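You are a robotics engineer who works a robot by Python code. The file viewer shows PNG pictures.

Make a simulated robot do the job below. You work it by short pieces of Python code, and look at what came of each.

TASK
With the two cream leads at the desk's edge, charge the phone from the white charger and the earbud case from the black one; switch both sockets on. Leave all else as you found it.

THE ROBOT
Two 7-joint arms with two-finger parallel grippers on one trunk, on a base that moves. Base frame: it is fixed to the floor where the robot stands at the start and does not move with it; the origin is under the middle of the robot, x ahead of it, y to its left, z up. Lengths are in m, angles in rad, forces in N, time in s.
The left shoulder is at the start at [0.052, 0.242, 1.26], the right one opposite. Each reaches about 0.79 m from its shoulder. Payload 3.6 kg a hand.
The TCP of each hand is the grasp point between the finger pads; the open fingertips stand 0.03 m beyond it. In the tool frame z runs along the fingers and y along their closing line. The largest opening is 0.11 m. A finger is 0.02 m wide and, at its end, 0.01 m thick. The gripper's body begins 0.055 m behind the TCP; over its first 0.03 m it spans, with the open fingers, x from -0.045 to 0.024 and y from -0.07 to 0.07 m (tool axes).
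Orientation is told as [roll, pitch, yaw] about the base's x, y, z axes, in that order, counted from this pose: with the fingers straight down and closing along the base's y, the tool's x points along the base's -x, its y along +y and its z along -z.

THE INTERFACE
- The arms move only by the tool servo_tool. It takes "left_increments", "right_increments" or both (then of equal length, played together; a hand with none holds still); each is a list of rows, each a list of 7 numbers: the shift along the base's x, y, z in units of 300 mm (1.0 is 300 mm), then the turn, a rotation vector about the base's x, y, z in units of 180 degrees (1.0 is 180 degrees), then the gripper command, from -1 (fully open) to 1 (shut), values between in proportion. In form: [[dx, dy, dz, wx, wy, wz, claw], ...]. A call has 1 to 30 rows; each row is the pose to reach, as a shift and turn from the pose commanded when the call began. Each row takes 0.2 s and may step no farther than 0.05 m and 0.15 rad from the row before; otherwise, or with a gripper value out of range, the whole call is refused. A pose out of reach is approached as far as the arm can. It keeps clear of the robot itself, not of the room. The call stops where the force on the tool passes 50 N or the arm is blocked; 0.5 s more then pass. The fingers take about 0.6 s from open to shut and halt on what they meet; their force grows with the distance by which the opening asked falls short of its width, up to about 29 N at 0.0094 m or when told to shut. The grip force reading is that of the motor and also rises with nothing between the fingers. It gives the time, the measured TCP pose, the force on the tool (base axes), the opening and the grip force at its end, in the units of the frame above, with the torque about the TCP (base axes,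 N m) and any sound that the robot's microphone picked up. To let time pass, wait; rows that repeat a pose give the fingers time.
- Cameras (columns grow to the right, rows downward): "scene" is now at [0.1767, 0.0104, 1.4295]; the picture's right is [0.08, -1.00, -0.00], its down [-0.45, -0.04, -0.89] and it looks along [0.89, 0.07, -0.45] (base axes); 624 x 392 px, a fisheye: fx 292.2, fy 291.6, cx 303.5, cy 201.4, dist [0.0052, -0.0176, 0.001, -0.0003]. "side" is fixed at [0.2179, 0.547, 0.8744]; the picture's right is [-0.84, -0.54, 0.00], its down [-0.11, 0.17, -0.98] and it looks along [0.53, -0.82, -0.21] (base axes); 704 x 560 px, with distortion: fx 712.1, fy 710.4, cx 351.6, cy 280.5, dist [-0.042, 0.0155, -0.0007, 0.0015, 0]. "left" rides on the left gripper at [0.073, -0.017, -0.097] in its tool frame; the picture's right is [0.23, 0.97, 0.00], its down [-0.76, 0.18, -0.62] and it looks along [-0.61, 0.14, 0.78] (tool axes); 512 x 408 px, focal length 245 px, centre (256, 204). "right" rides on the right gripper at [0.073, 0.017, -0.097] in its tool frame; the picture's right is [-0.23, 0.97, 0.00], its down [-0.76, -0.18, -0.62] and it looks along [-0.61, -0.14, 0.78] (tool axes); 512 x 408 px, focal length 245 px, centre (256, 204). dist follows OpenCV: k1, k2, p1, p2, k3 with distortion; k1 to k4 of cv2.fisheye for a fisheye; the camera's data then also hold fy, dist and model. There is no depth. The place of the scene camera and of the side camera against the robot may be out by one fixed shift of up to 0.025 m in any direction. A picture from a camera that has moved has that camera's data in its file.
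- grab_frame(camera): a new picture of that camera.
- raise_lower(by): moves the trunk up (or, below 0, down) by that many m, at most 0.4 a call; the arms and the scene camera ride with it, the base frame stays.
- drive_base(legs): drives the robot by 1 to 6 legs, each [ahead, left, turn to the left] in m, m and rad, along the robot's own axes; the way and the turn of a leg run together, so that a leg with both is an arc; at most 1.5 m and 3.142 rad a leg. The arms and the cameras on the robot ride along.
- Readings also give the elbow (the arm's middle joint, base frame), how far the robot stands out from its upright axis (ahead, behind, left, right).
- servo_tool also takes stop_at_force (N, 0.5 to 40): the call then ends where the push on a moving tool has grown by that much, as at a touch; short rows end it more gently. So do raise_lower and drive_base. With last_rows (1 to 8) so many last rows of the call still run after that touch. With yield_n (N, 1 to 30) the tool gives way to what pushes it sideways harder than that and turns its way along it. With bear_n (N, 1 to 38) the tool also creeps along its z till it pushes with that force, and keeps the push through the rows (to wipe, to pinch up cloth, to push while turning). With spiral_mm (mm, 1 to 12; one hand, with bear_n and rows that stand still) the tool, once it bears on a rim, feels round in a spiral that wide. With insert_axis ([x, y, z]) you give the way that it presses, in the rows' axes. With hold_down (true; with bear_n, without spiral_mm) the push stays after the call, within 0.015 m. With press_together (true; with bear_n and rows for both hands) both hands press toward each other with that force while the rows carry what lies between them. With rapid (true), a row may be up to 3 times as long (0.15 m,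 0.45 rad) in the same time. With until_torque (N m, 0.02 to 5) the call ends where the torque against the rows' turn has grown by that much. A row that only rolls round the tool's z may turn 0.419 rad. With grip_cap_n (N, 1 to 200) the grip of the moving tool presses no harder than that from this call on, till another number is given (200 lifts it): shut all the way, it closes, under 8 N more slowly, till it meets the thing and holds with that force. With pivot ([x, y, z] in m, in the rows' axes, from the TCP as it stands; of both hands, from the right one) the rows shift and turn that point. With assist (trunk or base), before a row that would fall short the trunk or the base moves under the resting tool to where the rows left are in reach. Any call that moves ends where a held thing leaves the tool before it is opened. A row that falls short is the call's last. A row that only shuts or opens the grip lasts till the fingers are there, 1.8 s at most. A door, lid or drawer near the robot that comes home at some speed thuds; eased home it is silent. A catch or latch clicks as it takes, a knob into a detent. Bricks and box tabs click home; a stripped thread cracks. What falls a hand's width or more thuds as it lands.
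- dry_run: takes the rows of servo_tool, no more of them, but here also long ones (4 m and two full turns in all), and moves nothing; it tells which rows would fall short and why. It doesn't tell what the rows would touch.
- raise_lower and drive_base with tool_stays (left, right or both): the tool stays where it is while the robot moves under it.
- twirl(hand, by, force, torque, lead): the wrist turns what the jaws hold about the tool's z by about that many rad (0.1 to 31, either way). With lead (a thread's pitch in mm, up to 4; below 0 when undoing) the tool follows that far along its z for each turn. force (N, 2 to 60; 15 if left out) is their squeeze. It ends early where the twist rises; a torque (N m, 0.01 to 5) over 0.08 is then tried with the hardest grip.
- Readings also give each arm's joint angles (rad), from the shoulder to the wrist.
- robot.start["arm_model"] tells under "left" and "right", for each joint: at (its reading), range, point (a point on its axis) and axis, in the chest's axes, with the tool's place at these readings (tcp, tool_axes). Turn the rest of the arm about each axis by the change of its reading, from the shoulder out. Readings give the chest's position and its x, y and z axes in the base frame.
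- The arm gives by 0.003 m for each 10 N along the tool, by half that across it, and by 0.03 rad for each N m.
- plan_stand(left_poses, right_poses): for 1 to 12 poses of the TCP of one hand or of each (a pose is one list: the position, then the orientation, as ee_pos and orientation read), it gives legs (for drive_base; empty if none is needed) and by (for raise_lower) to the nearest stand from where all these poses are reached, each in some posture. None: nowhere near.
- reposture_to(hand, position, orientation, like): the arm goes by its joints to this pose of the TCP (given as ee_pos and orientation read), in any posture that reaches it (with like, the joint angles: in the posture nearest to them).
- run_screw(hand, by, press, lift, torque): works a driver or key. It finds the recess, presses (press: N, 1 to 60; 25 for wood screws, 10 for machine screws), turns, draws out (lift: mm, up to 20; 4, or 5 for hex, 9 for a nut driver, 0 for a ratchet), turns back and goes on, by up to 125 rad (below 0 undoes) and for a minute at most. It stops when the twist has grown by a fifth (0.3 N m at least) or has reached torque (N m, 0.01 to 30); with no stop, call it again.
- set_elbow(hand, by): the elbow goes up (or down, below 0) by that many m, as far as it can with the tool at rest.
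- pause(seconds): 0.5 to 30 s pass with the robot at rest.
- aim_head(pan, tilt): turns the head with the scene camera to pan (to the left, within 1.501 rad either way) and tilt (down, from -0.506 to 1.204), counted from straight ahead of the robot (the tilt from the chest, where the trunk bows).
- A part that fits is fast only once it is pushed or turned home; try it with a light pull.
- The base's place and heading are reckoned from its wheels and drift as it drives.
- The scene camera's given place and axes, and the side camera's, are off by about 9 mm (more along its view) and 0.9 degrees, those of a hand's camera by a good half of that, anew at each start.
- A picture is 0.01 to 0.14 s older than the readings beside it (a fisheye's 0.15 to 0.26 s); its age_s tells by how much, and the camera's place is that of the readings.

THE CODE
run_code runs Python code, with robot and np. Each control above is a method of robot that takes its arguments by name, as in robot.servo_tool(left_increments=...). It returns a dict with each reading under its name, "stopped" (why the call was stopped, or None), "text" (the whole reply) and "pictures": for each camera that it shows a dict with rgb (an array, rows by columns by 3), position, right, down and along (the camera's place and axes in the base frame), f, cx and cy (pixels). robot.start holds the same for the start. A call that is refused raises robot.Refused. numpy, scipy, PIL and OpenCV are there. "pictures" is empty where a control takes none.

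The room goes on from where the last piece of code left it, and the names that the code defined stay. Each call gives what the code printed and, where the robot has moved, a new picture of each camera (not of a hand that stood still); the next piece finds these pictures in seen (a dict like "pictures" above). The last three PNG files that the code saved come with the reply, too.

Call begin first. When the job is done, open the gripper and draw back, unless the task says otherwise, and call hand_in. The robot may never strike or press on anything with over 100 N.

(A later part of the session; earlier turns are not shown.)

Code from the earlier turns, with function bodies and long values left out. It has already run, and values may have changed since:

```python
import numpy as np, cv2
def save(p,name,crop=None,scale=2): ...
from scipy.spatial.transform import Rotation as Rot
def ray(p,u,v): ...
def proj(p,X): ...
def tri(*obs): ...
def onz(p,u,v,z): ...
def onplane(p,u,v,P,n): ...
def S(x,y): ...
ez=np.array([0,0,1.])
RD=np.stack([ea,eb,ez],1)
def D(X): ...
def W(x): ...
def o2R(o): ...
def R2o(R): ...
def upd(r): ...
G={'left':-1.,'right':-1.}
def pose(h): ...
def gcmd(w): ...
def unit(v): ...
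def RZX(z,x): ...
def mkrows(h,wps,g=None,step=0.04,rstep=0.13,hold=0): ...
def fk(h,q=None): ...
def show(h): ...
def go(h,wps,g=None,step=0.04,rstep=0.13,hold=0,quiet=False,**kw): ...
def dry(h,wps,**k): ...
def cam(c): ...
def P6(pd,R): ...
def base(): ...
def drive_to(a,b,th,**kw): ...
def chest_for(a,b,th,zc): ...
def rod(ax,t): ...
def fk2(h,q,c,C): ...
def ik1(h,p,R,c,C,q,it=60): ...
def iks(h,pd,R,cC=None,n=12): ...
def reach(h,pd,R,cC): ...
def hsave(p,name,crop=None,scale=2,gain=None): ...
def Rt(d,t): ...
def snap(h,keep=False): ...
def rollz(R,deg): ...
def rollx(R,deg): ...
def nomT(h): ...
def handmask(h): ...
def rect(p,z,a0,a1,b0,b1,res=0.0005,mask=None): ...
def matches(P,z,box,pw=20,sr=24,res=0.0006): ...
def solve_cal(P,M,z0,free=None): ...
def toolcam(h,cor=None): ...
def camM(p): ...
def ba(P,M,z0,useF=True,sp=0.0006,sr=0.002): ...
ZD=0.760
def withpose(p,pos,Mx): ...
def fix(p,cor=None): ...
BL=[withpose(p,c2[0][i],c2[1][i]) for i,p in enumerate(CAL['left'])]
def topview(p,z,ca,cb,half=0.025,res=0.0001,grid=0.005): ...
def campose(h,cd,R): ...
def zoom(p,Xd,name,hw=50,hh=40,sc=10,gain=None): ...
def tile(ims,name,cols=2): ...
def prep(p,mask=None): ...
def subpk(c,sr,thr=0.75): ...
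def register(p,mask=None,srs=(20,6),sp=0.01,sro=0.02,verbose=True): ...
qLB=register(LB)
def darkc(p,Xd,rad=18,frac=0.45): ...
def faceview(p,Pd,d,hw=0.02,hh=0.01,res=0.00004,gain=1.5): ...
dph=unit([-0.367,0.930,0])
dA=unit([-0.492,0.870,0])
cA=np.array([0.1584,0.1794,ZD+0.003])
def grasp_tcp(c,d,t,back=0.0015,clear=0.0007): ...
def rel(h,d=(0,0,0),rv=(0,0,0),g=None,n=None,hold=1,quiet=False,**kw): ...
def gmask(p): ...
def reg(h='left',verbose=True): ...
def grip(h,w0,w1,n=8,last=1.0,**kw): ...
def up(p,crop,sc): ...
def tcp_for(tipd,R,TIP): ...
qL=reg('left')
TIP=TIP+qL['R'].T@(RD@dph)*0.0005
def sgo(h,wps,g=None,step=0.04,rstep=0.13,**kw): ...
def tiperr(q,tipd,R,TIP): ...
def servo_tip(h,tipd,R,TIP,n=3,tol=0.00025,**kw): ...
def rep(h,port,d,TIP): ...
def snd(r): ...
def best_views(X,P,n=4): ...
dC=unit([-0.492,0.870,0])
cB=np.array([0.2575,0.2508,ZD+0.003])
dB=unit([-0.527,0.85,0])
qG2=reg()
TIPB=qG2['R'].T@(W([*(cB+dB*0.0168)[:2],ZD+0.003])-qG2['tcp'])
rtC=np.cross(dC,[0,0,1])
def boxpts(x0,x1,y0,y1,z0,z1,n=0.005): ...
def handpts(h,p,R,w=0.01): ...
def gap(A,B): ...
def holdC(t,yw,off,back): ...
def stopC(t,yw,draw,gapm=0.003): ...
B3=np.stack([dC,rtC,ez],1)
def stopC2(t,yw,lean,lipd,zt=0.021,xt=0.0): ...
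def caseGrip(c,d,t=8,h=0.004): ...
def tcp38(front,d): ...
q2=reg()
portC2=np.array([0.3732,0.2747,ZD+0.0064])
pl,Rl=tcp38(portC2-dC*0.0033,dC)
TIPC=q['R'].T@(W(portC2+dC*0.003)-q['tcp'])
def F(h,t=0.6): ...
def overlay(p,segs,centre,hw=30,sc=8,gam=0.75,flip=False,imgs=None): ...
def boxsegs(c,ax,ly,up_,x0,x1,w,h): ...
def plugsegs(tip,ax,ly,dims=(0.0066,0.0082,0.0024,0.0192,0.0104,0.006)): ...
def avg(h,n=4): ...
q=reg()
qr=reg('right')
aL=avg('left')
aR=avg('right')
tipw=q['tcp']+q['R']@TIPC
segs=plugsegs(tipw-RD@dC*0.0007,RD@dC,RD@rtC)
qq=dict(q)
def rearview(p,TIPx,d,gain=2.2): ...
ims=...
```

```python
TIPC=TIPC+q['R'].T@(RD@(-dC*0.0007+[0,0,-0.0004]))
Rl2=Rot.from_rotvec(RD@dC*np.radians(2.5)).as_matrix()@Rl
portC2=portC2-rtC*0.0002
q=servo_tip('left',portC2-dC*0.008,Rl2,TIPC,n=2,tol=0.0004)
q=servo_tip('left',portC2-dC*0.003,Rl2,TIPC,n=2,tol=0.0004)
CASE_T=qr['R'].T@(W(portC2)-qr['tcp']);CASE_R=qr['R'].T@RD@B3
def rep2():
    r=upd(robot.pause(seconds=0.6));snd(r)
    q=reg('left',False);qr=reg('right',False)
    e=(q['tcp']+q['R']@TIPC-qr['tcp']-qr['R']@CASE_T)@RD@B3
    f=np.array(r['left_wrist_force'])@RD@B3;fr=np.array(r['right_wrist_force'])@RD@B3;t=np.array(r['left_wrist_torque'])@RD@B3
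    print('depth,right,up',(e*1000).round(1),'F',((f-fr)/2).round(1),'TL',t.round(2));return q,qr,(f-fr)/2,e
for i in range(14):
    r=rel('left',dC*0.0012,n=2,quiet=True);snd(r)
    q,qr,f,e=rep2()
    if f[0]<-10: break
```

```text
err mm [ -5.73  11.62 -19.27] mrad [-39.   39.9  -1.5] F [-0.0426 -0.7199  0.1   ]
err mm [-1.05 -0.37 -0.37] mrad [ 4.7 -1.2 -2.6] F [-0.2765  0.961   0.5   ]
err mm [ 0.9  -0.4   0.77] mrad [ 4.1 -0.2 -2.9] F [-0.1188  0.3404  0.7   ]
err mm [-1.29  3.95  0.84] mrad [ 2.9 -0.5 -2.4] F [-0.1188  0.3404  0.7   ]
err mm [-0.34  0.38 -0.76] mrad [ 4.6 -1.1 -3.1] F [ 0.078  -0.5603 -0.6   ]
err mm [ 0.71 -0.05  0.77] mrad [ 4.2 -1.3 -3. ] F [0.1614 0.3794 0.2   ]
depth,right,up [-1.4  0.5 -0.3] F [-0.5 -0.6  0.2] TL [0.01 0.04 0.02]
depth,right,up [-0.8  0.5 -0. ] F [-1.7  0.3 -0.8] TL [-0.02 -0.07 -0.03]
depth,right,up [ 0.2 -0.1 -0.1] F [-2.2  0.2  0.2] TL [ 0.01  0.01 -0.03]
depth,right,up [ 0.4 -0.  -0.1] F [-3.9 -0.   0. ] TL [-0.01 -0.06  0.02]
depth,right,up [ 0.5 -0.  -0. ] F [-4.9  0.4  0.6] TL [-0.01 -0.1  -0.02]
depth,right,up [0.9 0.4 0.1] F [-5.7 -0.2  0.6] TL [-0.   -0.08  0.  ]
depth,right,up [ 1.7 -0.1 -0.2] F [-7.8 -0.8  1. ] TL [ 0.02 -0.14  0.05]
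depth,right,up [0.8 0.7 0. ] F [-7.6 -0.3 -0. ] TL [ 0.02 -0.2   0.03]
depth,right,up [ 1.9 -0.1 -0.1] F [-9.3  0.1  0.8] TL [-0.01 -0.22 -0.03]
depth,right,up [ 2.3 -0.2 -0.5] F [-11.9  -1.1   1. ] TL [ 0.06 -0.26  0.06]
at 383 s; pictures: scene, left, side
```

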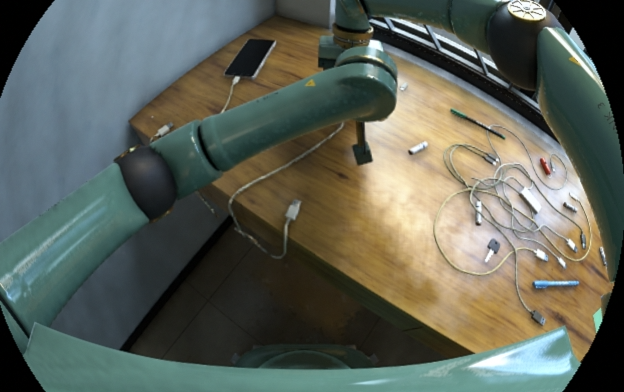

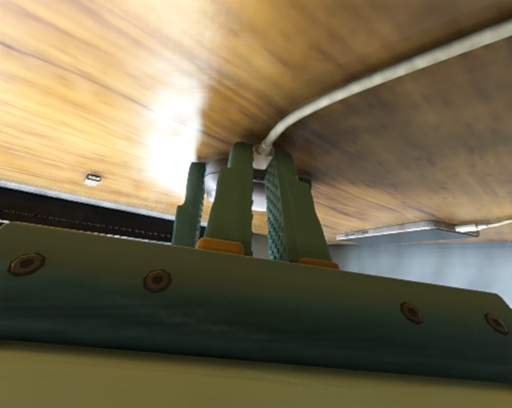

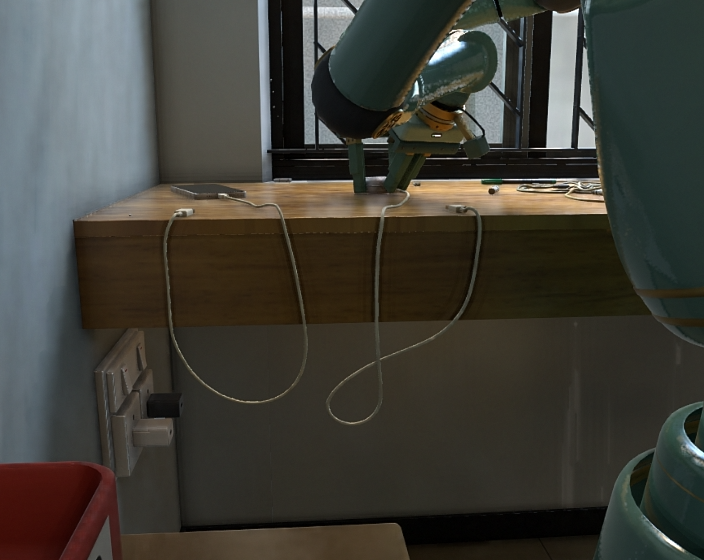

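```python
snapped=False
for i in range(8):
    r=rel('left',dC*0.0012,n=2,quiet=True);snd(r);snapped|='heard' in r
    q,qr,f,e=rep2()
    if f[0]<-19 or (e[0]>0.0055 and f[0]<-13): break
tile([up(q,(216,195,296,275),6),cv2.resize(qr['rgb'][190:270,235:315],None,fx=6,fy=6,interpolation=cv2.INTER_CUBIC)],'a.png')
```

```text
depth,right,up [ 0.7  3.5 -1.2] F [-13.2  -0.7   1.2] TL [ 0.02 -0.3   0.  ]
depth,right,up [ 1.8  0.2 -0.5] F [-15.4  -0.8   1.6] TL [ 0.03 -0.33  0.01]
depth,right,up [ 1.9  0.3 -0.5] F [-15.1  -0.1   1.5] TL [ 0.04 -0.33  0.02]
depth,right,up [1.5 0.6 0. ] F [-18.3  -0.5   2.1] TL [ 0.   -0.42  0.04]
depth,right,up [ 1.8  0.4 -0.2] F [-19.3  -0.2   2. ] TL [ 0.03 -0.38 -0.01]
at 389 s; pictures: scene, side, a.png
```

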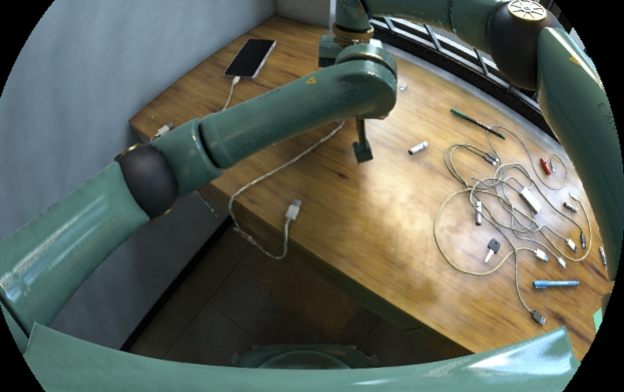

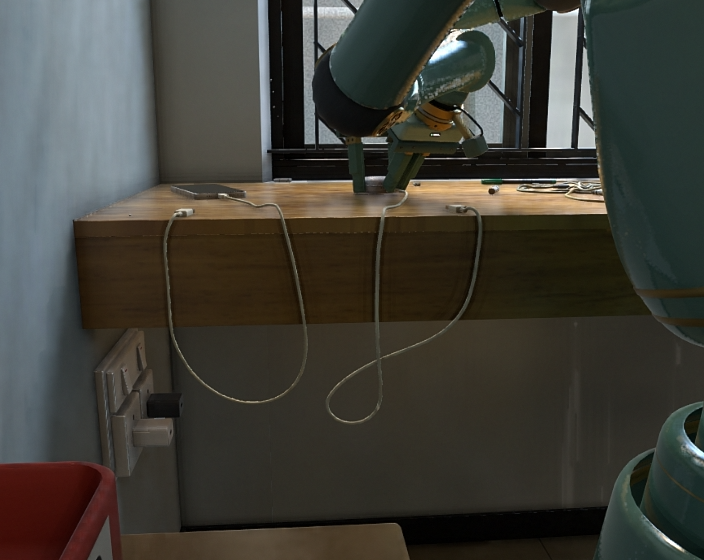

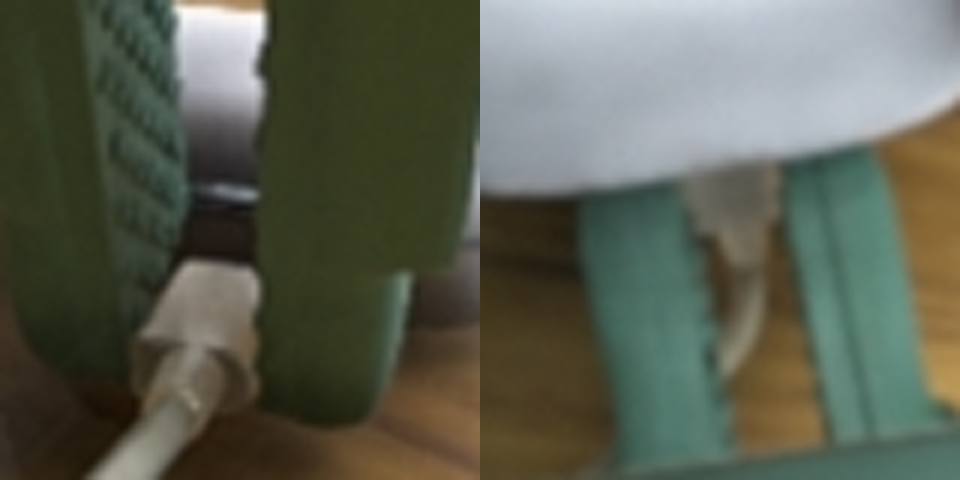

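```python
def wig(h,moves,piv,n=2):
    "moves: list of (shift desk, rotvec desk) relative to the start, about the pivot"
    rows=[];prev=(np.zeros(3),np.zeros(3))
    for d,rv in moves:
        d=np.array(d,float);rv=np.array(rv,float)
        for i in range(1,n+1):
            dd=prev[0]+(d-prev[0])*i/n;rr=prev[1]+(rv-prev[1])*i/n
            rows.append([*map(float,RD@dd/0.3),*map(float,RD@rr/np.pi),float(G[h])])
        prev=(d,rv)
    r=upd(robot.servo_tool(**{h+'_increments':rows},pivot=[float(x) for x in piv]));snd(r)
    if r['stopped']: print('STOPPED',r['stopped'])
    return r
rel('left',-dC*0.003,n=2,quiet=True);q,qr,f,e=rep2()
z3=np.zeros(3);deg=np.pi/180
done=False
for nm,d,rv in [('nose up 2',z3,rtC*2*deg),('nose up 4',z3,rtC*2*deg),('tip up',[0,0,0.001],z3),('tip down',[0,0,-0.002],z3),('back',[0,0,0.001],-rtC*2*deg)]:
    r=wig('left',[(d,rv)],q['R']@TIPC);print(nm,end=' ');q,qr,f,e=rep2()
    if e[0]>0.004: done=True;break
```

```text
depth,right,up [1.6 0.6 0. ] F [-16.3  -1.3   0.6] TL [ 0.06 -0.32 -0.01]
nose up 2 depth,right,up [ 1.3  0.8 -0.4] F [-15.5  -0.7   1.9] TL [ 0.03 -0.3   0.  ]
nose up 4 depth,right,up [ 2.2  0.4 -0.5] F [-14.6  -0.3   1.4] TL [ 0.01 -0.25  0.  ]
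tip up depth,right,up [ 1.7  0.5 -0.1] F [-14.7  -0.4   0.6] TL [-0.01 -0.31  0.  ]
tip down depth,right,up [ 1.2  0.6 -0.1] F [-13.8  -0.2   1.8] TL [-0.   -0.23 -0.02]
back depth,right,up [0.7 1.7 0.2] F [-15.   -1.6   0.6] TL [ 0.02 -0.31 -0.03]
at 397 s; pictures: scene, side
```

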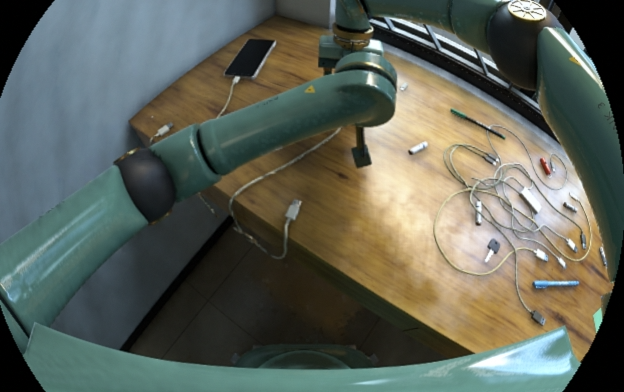

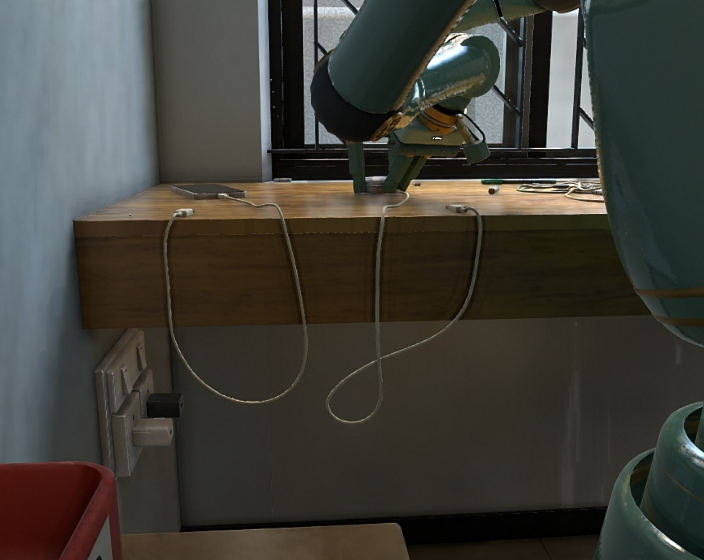

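```python
for nm,d,rv in [('yaw +3',z3,ez*3*deg),('yaw -3',z3,-ez*6*deg),('yaw 0',z3,ez*3*deg),('right',rtC*0.0015,z3),('left',-rtC*0.003,z3),('mid',rtC*0.0015,z3),('roll +3',z3,dC*3*deg),('roll -3',z3,-dC*6*deg),('roll -6',z3,-dC*3*deg),('roll -1',z3,dC*5*deg),('nose down 2',z3,-rtC*4*deg),('nose up 1.5',z3,rtC*3.5*deg)]:
    r=wig('left',[(d,rv)],q['R']@TIPC,n=3);print(nm,end=' ');q,qr,f,e=rep2()
    if e[0]>0.004 or 'heard' in r: done=True;break
```

```text
yaw +3 depth,right,up [ 1.8  0.6 -0.4] F [-15.3  -1.6   0.6] TL [ 0.07 -0.35  0.02]
yaw -3 depth,right,up [ 2.2  0.2 -0.7] F [-14.5  -1.7   1.4] TL [ 0.03 -0.3  -0.01]
yaw 0 depth,right,up [ 2.3  0.3 -1. ] F [-15.1  -0.4   0.2] TL [ 0.02 -0.35 -0.03]
right depth,right,up [ 2.4  0.5 -1. ] F [-14.4  -2.    0.6] TL [ 0.05 -0.29  0.02]
left depth,right,up [ 1.7  0.8 -0.6] F [-13.8   0.9  -0.2] TL [-0.06 -0.38 -0.11]
mid depth,right,up [ 2.1  0.5 -0.7] F [-14.6  -0.6   0.4] TL [ 0.03 -0.36 -0.06]
roll +3 depth,right,up [ 2.1  0.3 -0.7] F [-15.2  -0.2   0.5] TL [ 0.01 -0.36  0.01]
roll -3 depth,right,up [ 2.4  0.  -0.7] F [-14.5  -0.6   0.9] TL [ 0.04 -0.34 -0.03]
roll -6 depth,right,up [ 1.6  0.6 -0.3] F [-15.   -0.8   1. ] TL [ 0.05 -0.37 -0.05]
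roll -1 depth,right,up [ 1.7  0.6 -0.4] F [-15.1  -0.5   0.6] TL [ 0.02 -0.36 -0.02]
nose down 2 depth,right,up [ 2.2  0.3 -0.6] F [-14.8  -0.4   1.4] TL [ 0.   -0.3  -0.04]
nose up 1.5 depth,right,up [ 2.1  0.5 -0.6] F [-15.7  -0.2   0.2] TL [ 0.04 -0.38 -0.03]
at 415 s; pictures: scene, side
```

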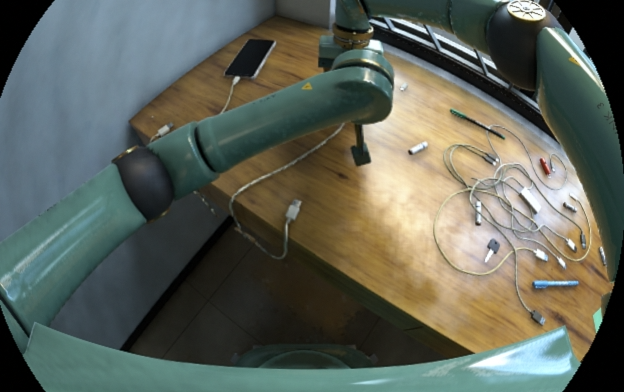

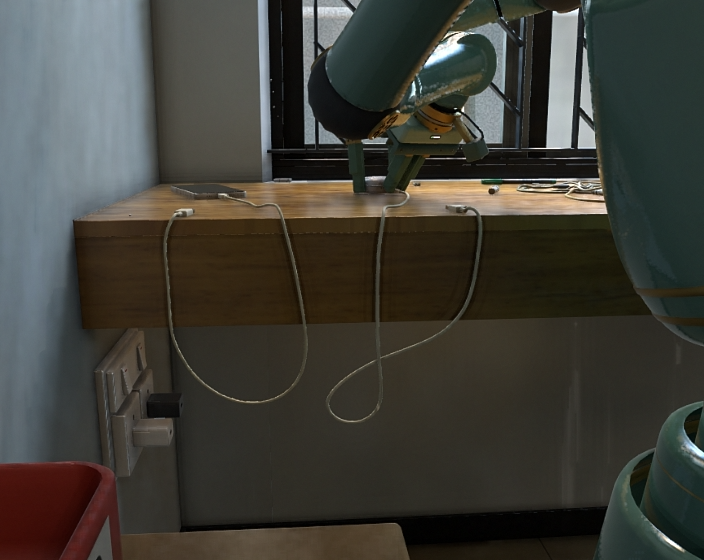

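```python
for i in range(9):
    r=rel('left',dC*0.0015,n=2,quiet=True);snd(r)
    q,qr,f,e=rep2()
    if f[0]<-26 or e[0]>0.004 or 'heard' in r: break
tile([up(q,(216,195,296,275),6),cv2.resize(qr['rgb'][190:270,235:315],None,fx=6,fy=6,interpolation=cv2.INTER_CUBIC)],'a.png')
```

```text
depth,right,up [ 2.1  0.5 -0.4] F [-16.5   0.4   1.3] TL [ 0.   -0.3  -0.05]
depth,right,up [ 1.7  0.8 -0.4] F [-18.8  -0.3   1.5] TL [ 0.03 -0.38 -0.05]
depth,right,up [ 1.9  0.5 -0.3] F [-20.6  -0.7   1. ] TL [ 0.01 -0.46  0.01]
depth,right,up [ 1.8  0.6 -0.8] F [-23.5   0.1   2. ] TL [ 0.01 -0.5  -0.04]
depth,right,up [ 2.3  0.4 -0.8] F [-25.2  -0.9   1.2] TL [ 0.03 -0.57 -0.06]
depth,right,up [ 2.9  0.2 -1.7] F [-26.8  -0.8   1.2] TL [ 0.01 -0.59 -0.05]
at 423 s; pictures: scene, left, side, a.png
```

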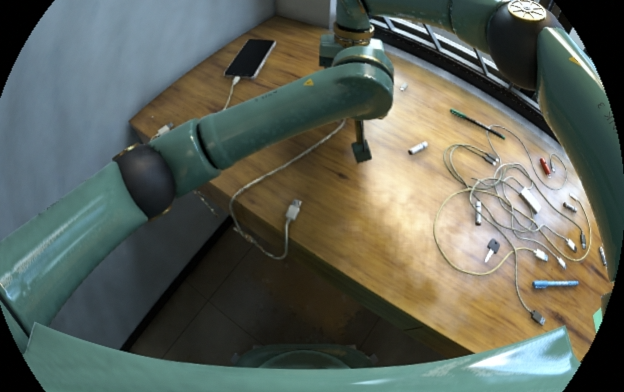

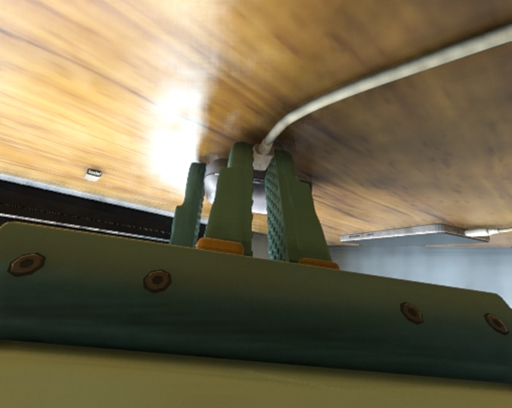

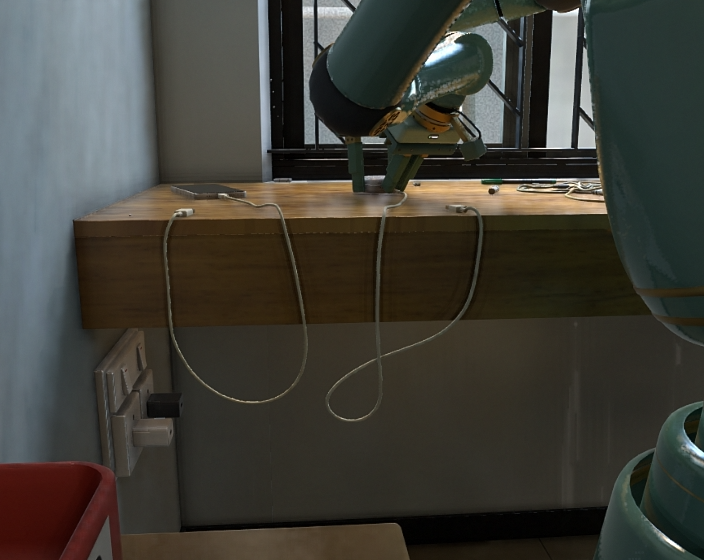

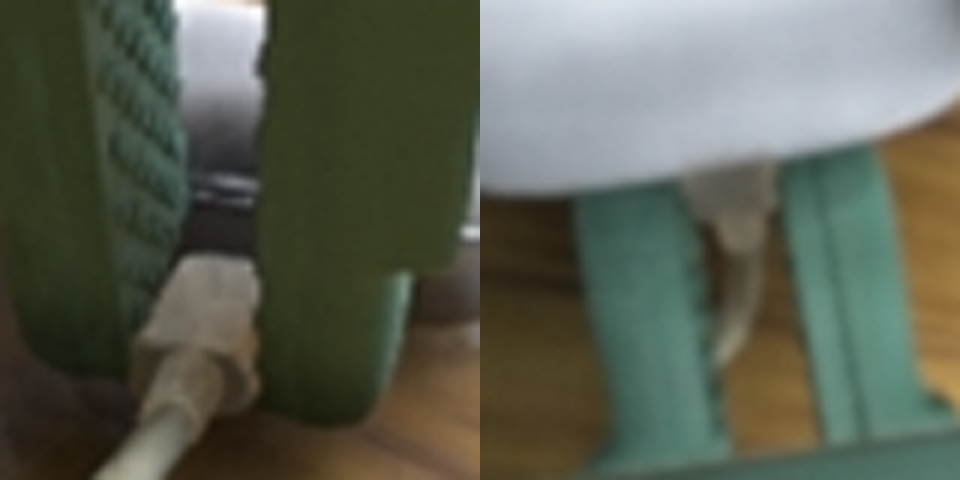

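```python
rel('left',-dC*0.018,n=8,quiet=True);q,qr,f,e=rep2()
for i in range(5):
    r=rel('left',-dC*0.0015,n=2,quiet=True);snd(r);q,qr,f,e=rep2()
rel('left',-dC*0.016+[0,0,0.012],n=5,quiet=True,hold=2)
q=reg();qr=reg('right');aL=avg('left');aR=avg('right')
tipw=q['tcp']+q['R']@TIPC;axw=q['R']@Rl.T@RD@dC;lyw=q['R']@Rl.T@RD@rtC;segs=plugsegs(tipw,axw,lyw)
print(axw@RD@B3,lyw@RD@B3,(D(tipw)-portC2)@B3)
tile([overlay(q,segs,tipw-RD@dC*0.012,flip=True,imgs=aL),overlay(qr,segs,tipw-RD@dC*0.01,imgs=aR),overlay(q,[],tipw-RD@dC*0.012,flip=True,imgs=aL),overlay(qr,[],tipw-RD@dC*0.01,imgs=aR)],'a.png')
```

```text
depth,right,up [ 2.   0.6 -1.6] F [-1.9  2.2 -2.2] TL [-0.04 -0.15 -0.09]
depth,right,up [ 2.   0.4 -1.1] F [ 0.9  0.8 -2. ] TL [-0.02 -0.07 -0.05]
depth,right,up [ 2.5 -0.1 -1.6] F [ 2.7  0.8 -3. ] TL [-0.03 -0.06 -0.02]
depth,right,up [-1.9  1.1 -1.6] F [ 1.1  0.4 -2.8] TL [-0.   -0.08  0.02]
depth,right,up [-2.4 -1.2  0.1] F [ 0.3 -0.6 -0.2] TL [ 0.01 -0.01  0.02]
depth,right,up [-3.7 -0.4 -0.1] F [ 0.2  0.4 -0.2] TL [-0.01  0.04  0.01]
reg n 32 px 0.1 dTCP mm [ 0.36 -0.25  0.93] drot mrad [-1.  -2.  -0.5]
reg n 17 px 0.15 dTCP mm [-0.09  0.44  1.88] drot mrad [6.9 4.1 0.8]
[ 0.9997 -0.0013  0.0242] [ 0.0018  0.9997 -0.0235] [-0.019   0.0002  0.0121]
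at 434 s; pictures: scene, right, left, side, a.png
```

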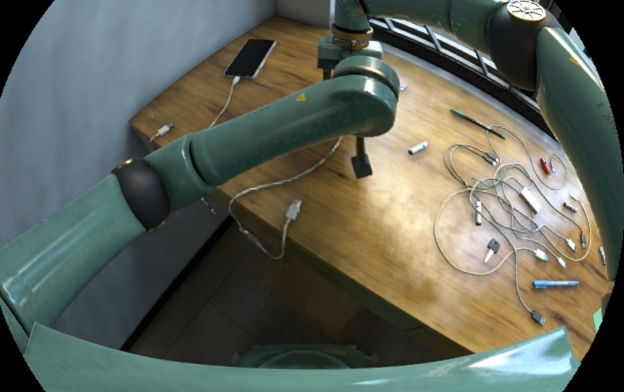

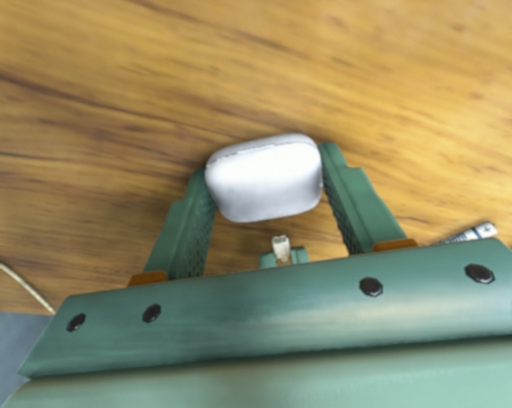

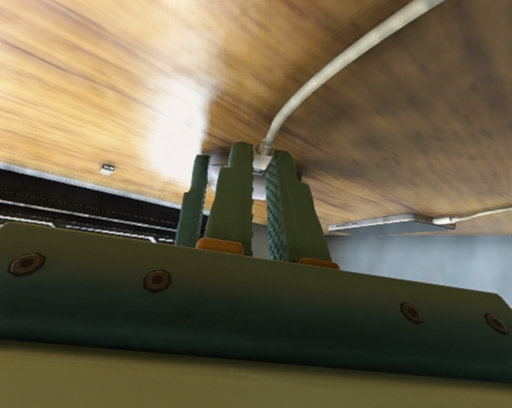

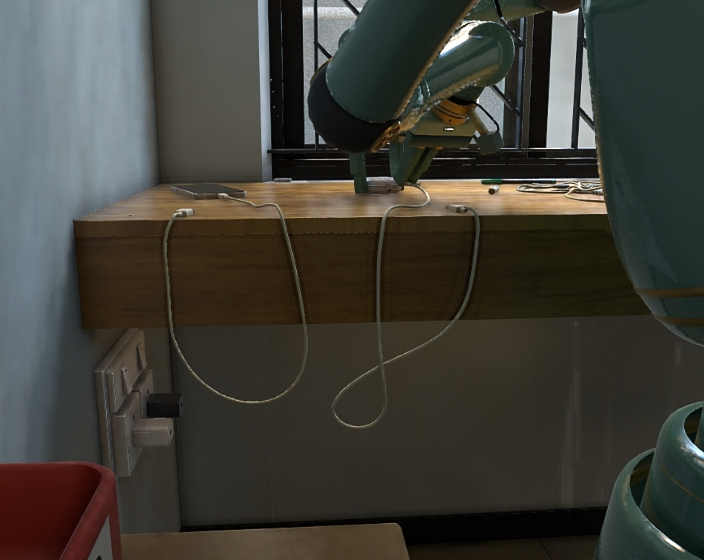

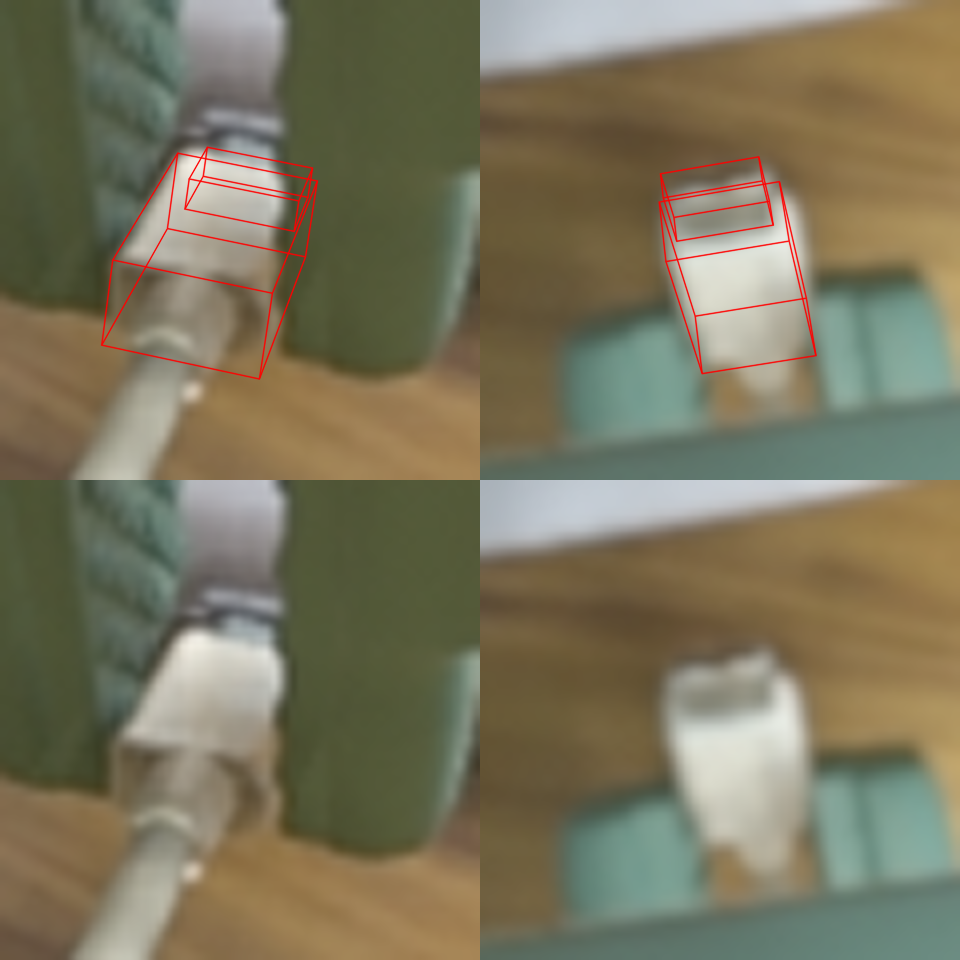

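```python
TIPC=TIPC+q['R'].T@np.array([0,0,0.0010])
Rl3=Rot.from_rotvec(RD@dC*np.radians(1.0)).as_matrix()@Rot.from_rotvec(-RD@rtC*np.radians(2.0)).as_matrix()@Rl
qr=reg('right',False);pn=D(qr['tcp']+qr['R']@CASE_T);print((pn-portC2)@B3)
q=servo_tip('left',portC2-dC*0.008,Rl3,TIPC,n=2,tol=0.0005)
q=servo_tip('left',portC2-dC*0.003,Rl3,TIPC,n=1,tol=0.0005)
for i in range(6):
    r=rel('left',dC*0.0012,n=2,quiet=True);snd(r);q,qr,f,e=rep2()
    if f[0]<-3: break
for i in range(4):
    if f[2]>3: break
    r=rel('left',[0,0,-0.0007],n=1,quiet=True);snd(r);print('down',end=' ');q,qr,f,e=rep2()
for i in range(9):
    r=rel('left',dC*0.0015,n=2,quiet=True);snd(r);q,qr,f,e=rep2()
    if f[0]<-15 or e[0]>0.004 or 'heard' in r: break
```

```text
[-0.0001  0.0003 -0.0002]
err mm [ -5.32   9.37 -13.1 ] mrad [-49.2 -34.   -0.8] F [ 1.3812  0.335  -0.4   ]
err mm [-1.29  0.77  0.8 ] mrad [-1.3 -4.2  6.7] F [ 0.5213  0.3581 -0.5   ]
err mm [-0.38 -0.21  0.35] mrad [ 6.6  1.2 -2.5] F [ 0.5018  0.4982 -0.4   ]
err mm [-2.96  4.17  0.19] mrad [ 6.6  1.8 -2.9] F [ 0.5018  0.4982 -0.4   ]
err mm [ 0.61  0.96 -0.24] mrad [ 6.8  1.9 -3.2] F [0.9202 0.0567 0.    ]
depth,right,up [-2.7 -1.3  0.7] F [-0.5  0.1 -0.9] TL [-0.01 -0.02  0.04]
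depth,right,up [-0.9 -1.8  0.9] F [-0.   0.5 -0.4] TL [-0.    0.02  0.01]
depth,right,up [ 0.2 -1.4  0.3] F [-1.9 -1.3 -0.6] TL [-0.01 -0.04  0.02]
depth,right,up [ 0.9 -1.4 -0.1] F [-3.1 -0.4 -1. ] TL [ 0.01 -0.09  0.02]
down depth,right,up [ 1.3 -1.8 -0. ] F [-3.4 -0.   0.1] TL [-0.   -0.08  0.  ]
down depth,right,up [ 1.3 -1.6  0.3] F [-3.   0.  -0.3] TL [ 0.01 -0.1   0.  ]
down depth,right,up [ 1.  -1.6  0.2] F [-2.4 -0.6  0.9] TL [-0.    0.02  0.03]
down depth,right,up [ 1.1 -1.5 -0.2] F [-3.7  0.   2.4] TL [0.08 0.08 0.05]
depth,right,up [ 1.1 -1.3  0.2] F [-4.4 -0.6  1.4] TL [ 0.01 -0.03  0.04]
depth,right,up [ 1.2 -0.7  0. ] F [-5.5 -0.9  1.2] TL [ 0.01 -0.06  0.06]
depth,right,up [ 2.  -0.8  0.2] F [-7.2 -1.5  1.6] TL [ 0.02 -0.1   0.04]
depth,right,up [ 2.3 -0.8  0. ] F [-9.4 -1.3  1.2] TL [ 0.04 -0.23  0.06]
depth,right,up [ 3.  -0.5  0.1] F [-9.6 -0.1  2.8] TL [-0.01 -0.07  0.03]
heard snap
depth,right,up [ 4.9 -0.3  0.1] F [-10.1   0.4   1.7] TL [-0.02 -0.15  0.01]
at 454 s; pictures: scene, left, side
```

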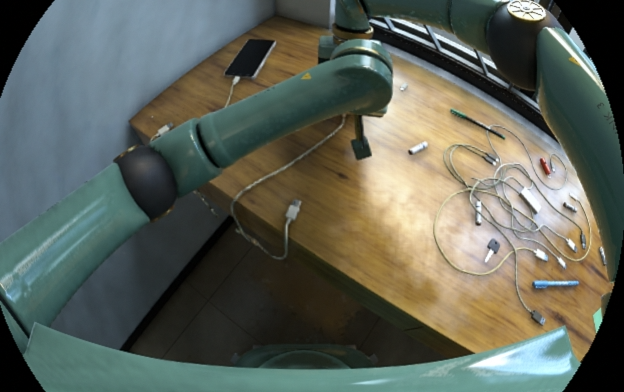

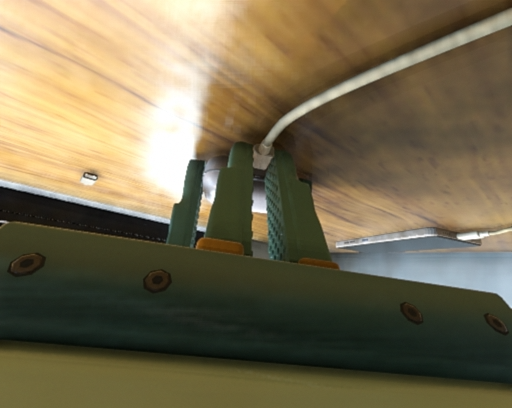

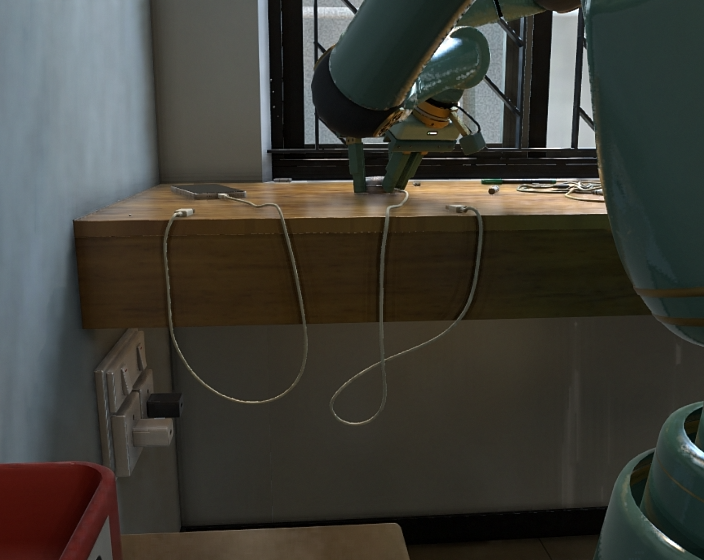

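```python
for i in range(8):
    r=rel('left',dC*0.0013,n=2,quiet=True);snd(r);q,qr,f,e=rep2()
    if f[0]<-15.5: break
tile([up(q,(216,195,296,275),6),cv2.resize(qr['rgb'][190:270,235:315],None,fx=6,fy=6,interpolation=cv2.INTER_CUBIC)],'a.png')
```

```text
depth,right,up [ 5.3 -0.5  0. ] F [-10.6  -0.1   1.8] TL [ 0.   -0.17  0.03]
depth,right,up [ 5.2 -0.5  0.2] F [-13.9   0.6   1.9] TL [ 0.03 -0.22 -0.02]
depth,right,up [ 5.2 -0.6 -0.1] F [-15.2  -0.8   2. ] TL [ 0.02 -0.23  0.06]
depth,right,up [ 5.3 -0.6  0.1] F [-18.2  -0.1   3.1] TL [ 0.01 -0.25  0.07]
at 459 s; pictures: scene, side, a.png
```

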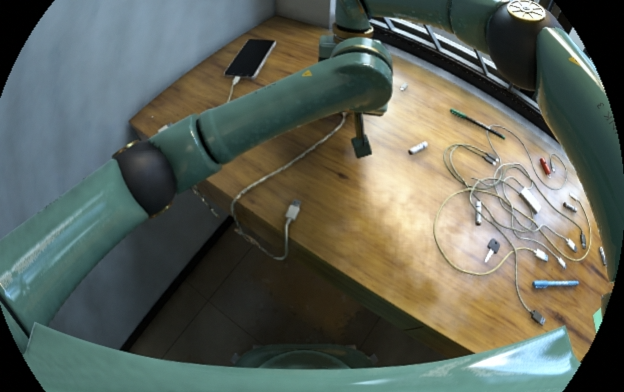

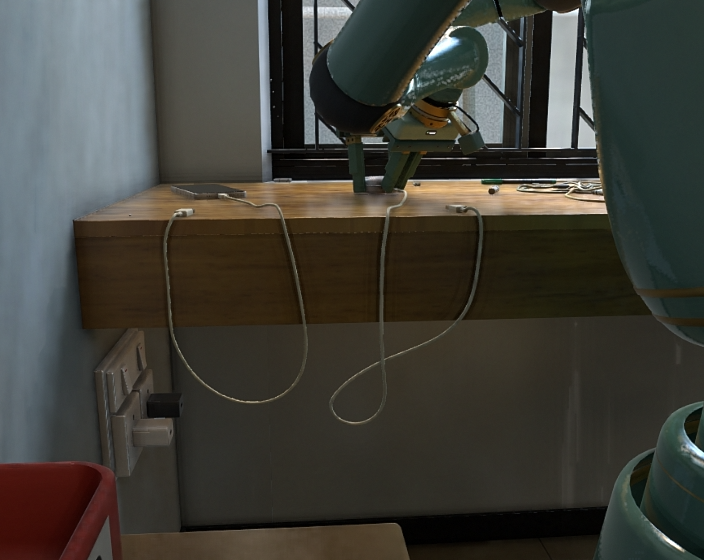

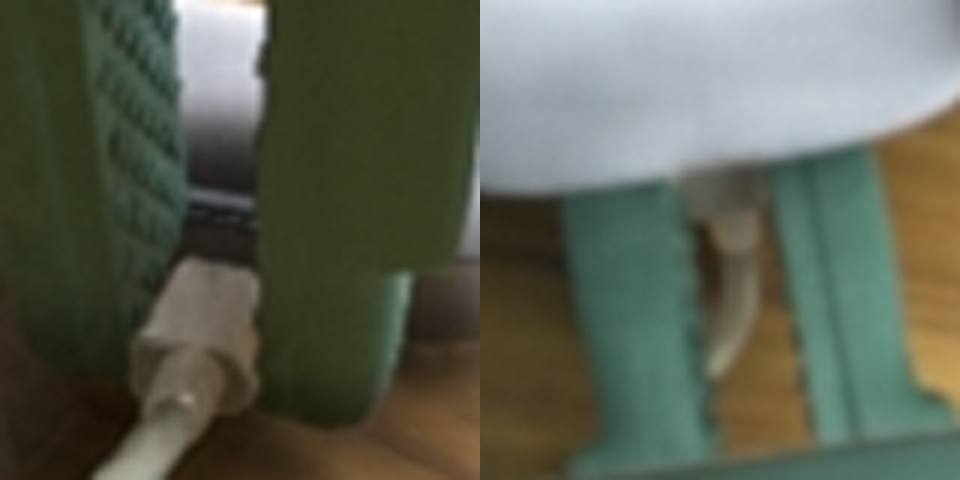

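```python
rel('left',-dC*0.008+[0,0,0.0008],n=4,quiet=True);q,qr,f,e=rep2()
while f[0]<-2.5:
    rel('left',-dC*0.0015,n=2,quiet=True);q,qr,f,e=rep2()
tipw=q['tcp']+q['R']@TIPC
grip('left',0.009,0.024,n=4,last=None)
qa=reg()
rel('left',-dC*0.003,n=2,quiet=True,hold=2)
grip('left',0.02,0.006,n=6)
q=reg();TIPC=q['R'].T@(tipw-q['tcp'])
q,qr,f,e=rep2()
for i in range(10):
    r=rel('left',dC*0.002,n=2,quiet=True);snd(r);q,qr,f,e=rep2()
    if f[0]<-14.5: break
tile([up(qa,(216,195,296,275),6),up(q,(216,195,296,275),6)],'a.png')
```

```text
depth,right,up [ 5.  -0.3  0.3] F [-5.9  0.5  1. ] TL [-0.06 -0.03  0.02]
depth,right,up [ 4.9 -0.1  0.5] F [-4.6  0.5  1.2] TL [-0.01  0.02 -0.03]
depth,right,up [ 5.1 -0.2 -0. ] F [-1.6  2.2  1.5] TL [-0.02  0.08 -0.05]
left D [0.3866 0.2504 0.7903] z [-0.3052  0.5033 -0.8084] x [ 0.3931 -0.7066 -0.5883] w 0.0237 gf 0.1 F [0.5213 0.3581 0.4   ] elbow [ 0.29   -0.0857  0.894 ] wrist [0.4444 0.1547 0.9466] q [1.203, -0.068, -1.185, 1.417, 0.878, -1.888, 1.693]
reg n 12 px 0.08 dTCP mm [-0.1   0.63  1.76] drot mrad [-1.4 -3.  -0.6]
left D [0.3879 0.2478 0.7905] z [-0.3047  0.5027 -0.809 ] x [ 0.392  -0.7079 -0.5875] w 0.0097 gf 27.7 F [-0.5975  0.7022  0.6   ] elbow [ 0.2891 -0.0854  0.8932] wrist [0.4468 0.1522 0.9472] q [1.196, -0.068, -1.183, 1.431, 0.88, -1.906, 1.702]
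reg n 28 px 0.14 dTCP mm [ 1.65 -0.45  1.33] drot mrad [-1.4 -3.4  0.6]
depth,right,up [ 5.6 -0.9 -0. ] F [ 1.3 -0.1 -0.6] TL [ 0.    0.03 -0.02]
depth,right,up [ 6.3 -1.5 -0.4] F [-2.4 -0.2 -0.7] TL [-0.   -0.11  0.06]
depth,right,up [ 6.  -1.1 -0.3] F [-6.   0.   0.2] TL [-0.01 -0.2  -0.06]
depth,right,up [ 6.4 -1.1 -0.2] F [-8.3 -0.5 -0.2] TL [ 0.03 -0.23 -0.02]
depth,right,up [ 7.4 -1.2 -0.3] F [-10.7   0.2  -0.4] TL [-0.02 -0.27  0.  ]
depth,right,up [ 7.6 -1.4 -0.4] F [-12.5   0.3  -0. ] TL [-0.02 -0.31  0.01]
depth,right,up [ 7.7 -1.4 -0.5] F [-14.8   0.4   1.2] TL [ 0.03 -0.31  0.04]
at 476 s; pictures: scene, side, a.png
```

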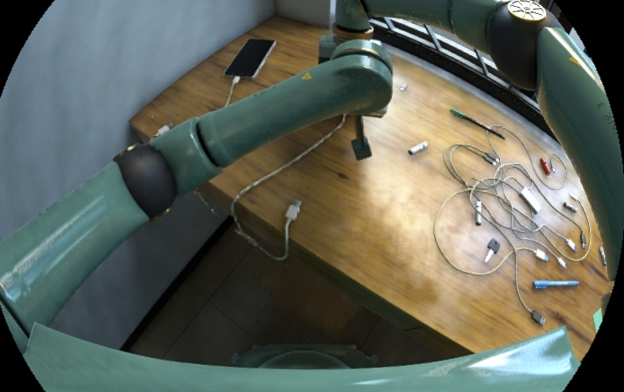

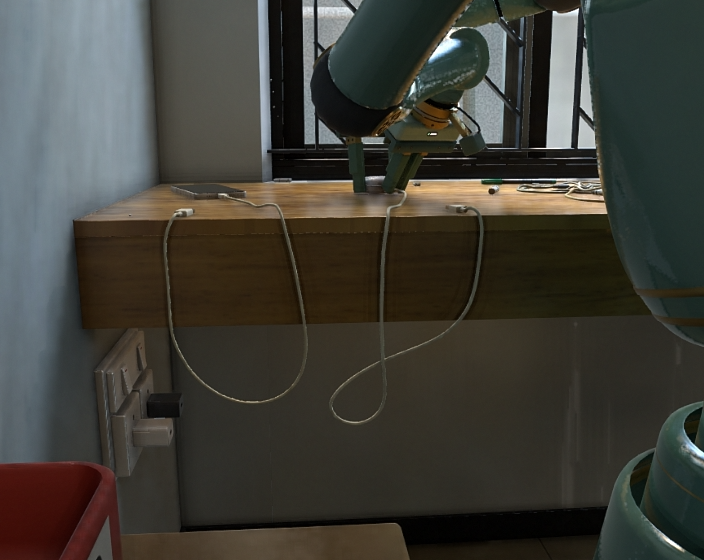

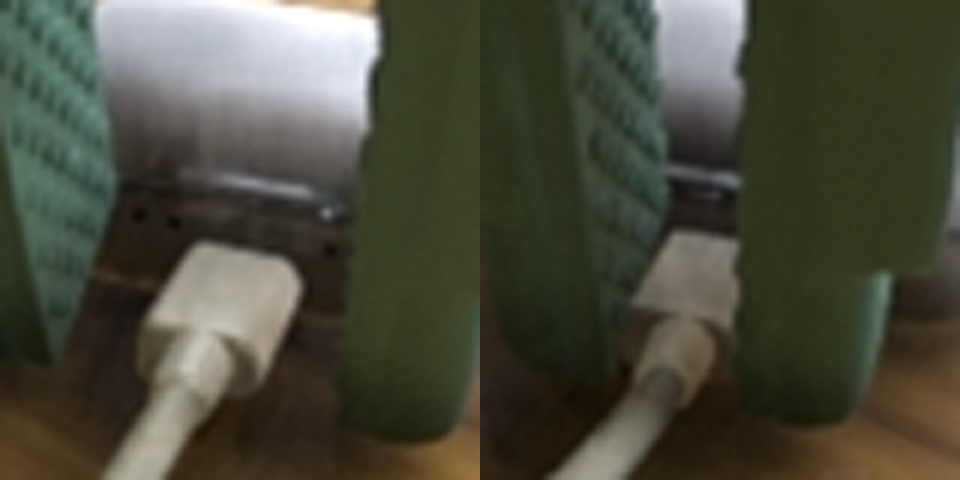

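```python
r=rel('left',dC*0.0018,n=2,quiet=True);snd(r);q,qr,f,e=rep2()
rel('left',-dC*0.010,n=5,quiet=True);q,qr,f,e=rep2()
while f[0]<-3:
    rel('left',-dC*0.0015,n=2,quiet=True);q,qr,f,e=rep2()
grip('left',0.009,0.03,n=4,last=None)
rel('left',-dC*0.012+[0,0,0.035],n=4,quiet=True)
rel('left',-dC*0.04+[0,0,0.03],n=3,quiet=True)
r=grip('right',0.06,0.09,n=5,last=None);snd(r)
r=rel('right',[0,0,0.06],n=5);snd(r)
sgo('right',[(W([0.50,0.32,0.89]),RZX([-0.3,-0.1,-1],[-1,0.3,0]))],quiet=True)
sgo('left',[(W([0.385,0.255,0.825]),Rt(dC,8))],g=gcmd(0.07),hold=2,quiet=True)
q=reg();aL=avg('left');q['rgb']=aL.astype(np.uint8)
tile([topview(q,ZD+0.0093,0.372,0.275),topview(q,ZD+0.013,0.36,0.295,half=0.05,res=0.0002)],'a.png')
```

```text
depth,right,up [ 8.2 -1.7 -0.3] F [-17.7  -0.3   0. ] TL [-0.01 -0.41  0.03]
depth,right,up [ 7.9 -1.4 -0.1] F [-3.9  0.1 -0.2] TL [ 0.01 -0.09  0.01]
depth,right,up [ 7.5 -1.1 -0.3] F [-2.4  0.5 -0.1] TL [-0.02 -0.1   0.01]
left D [0.387  0.2496 0.7911] z [-0.302   0.5033 -0.8096] x [ 0.3916 -0.7088 -0.5867] w 0.03 gf 0.1 F [-0.0816 -0.4397  0.2   ] elbow [ 0.2915 -0.089   0.893 ] wrist [0.4437 0.154  0.9473] q [1.196, -0.068, -1.175, 1.422, 0.874, -1.894, 1.686]
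right D [0.3588 0.2961 0.7918] z [ 0.0679 -0.1242 -0.9899] x [-0.4928  0.8585 -0.1415] w 0.0906 gf 0.0 F [-0.2801 -0.039   0.2   ] elbow [0.5981 0.2045 1.0636] wrist [0.3473 0.3212 0.982 ] q [1.868, 0.028, -2.119, 0.724, -1.508, 1.607, 0.208]
right D [0.3603 0.2966 0.8509] z [ 0.0654 -0.1222 -0.9903] x [-0.4922  0.8594 -0.1386] w 0.0906 gf 0.0 F [ 0.9592 -0.2235 -0.5   ] elbow [0.612  0.2111 1.1021] wrist [0.3488 0.3196 1.0417] q [1.993, 0.065, -2.107, 0.817, -1.503, 1.691, 0.209]
reg n 46 px 0.1 dTCP mm [0.12 0.33 0.95] drot mrad [-1. -2.  3.]
at 492 s; pictures: scene, right, left, side, a.png
```

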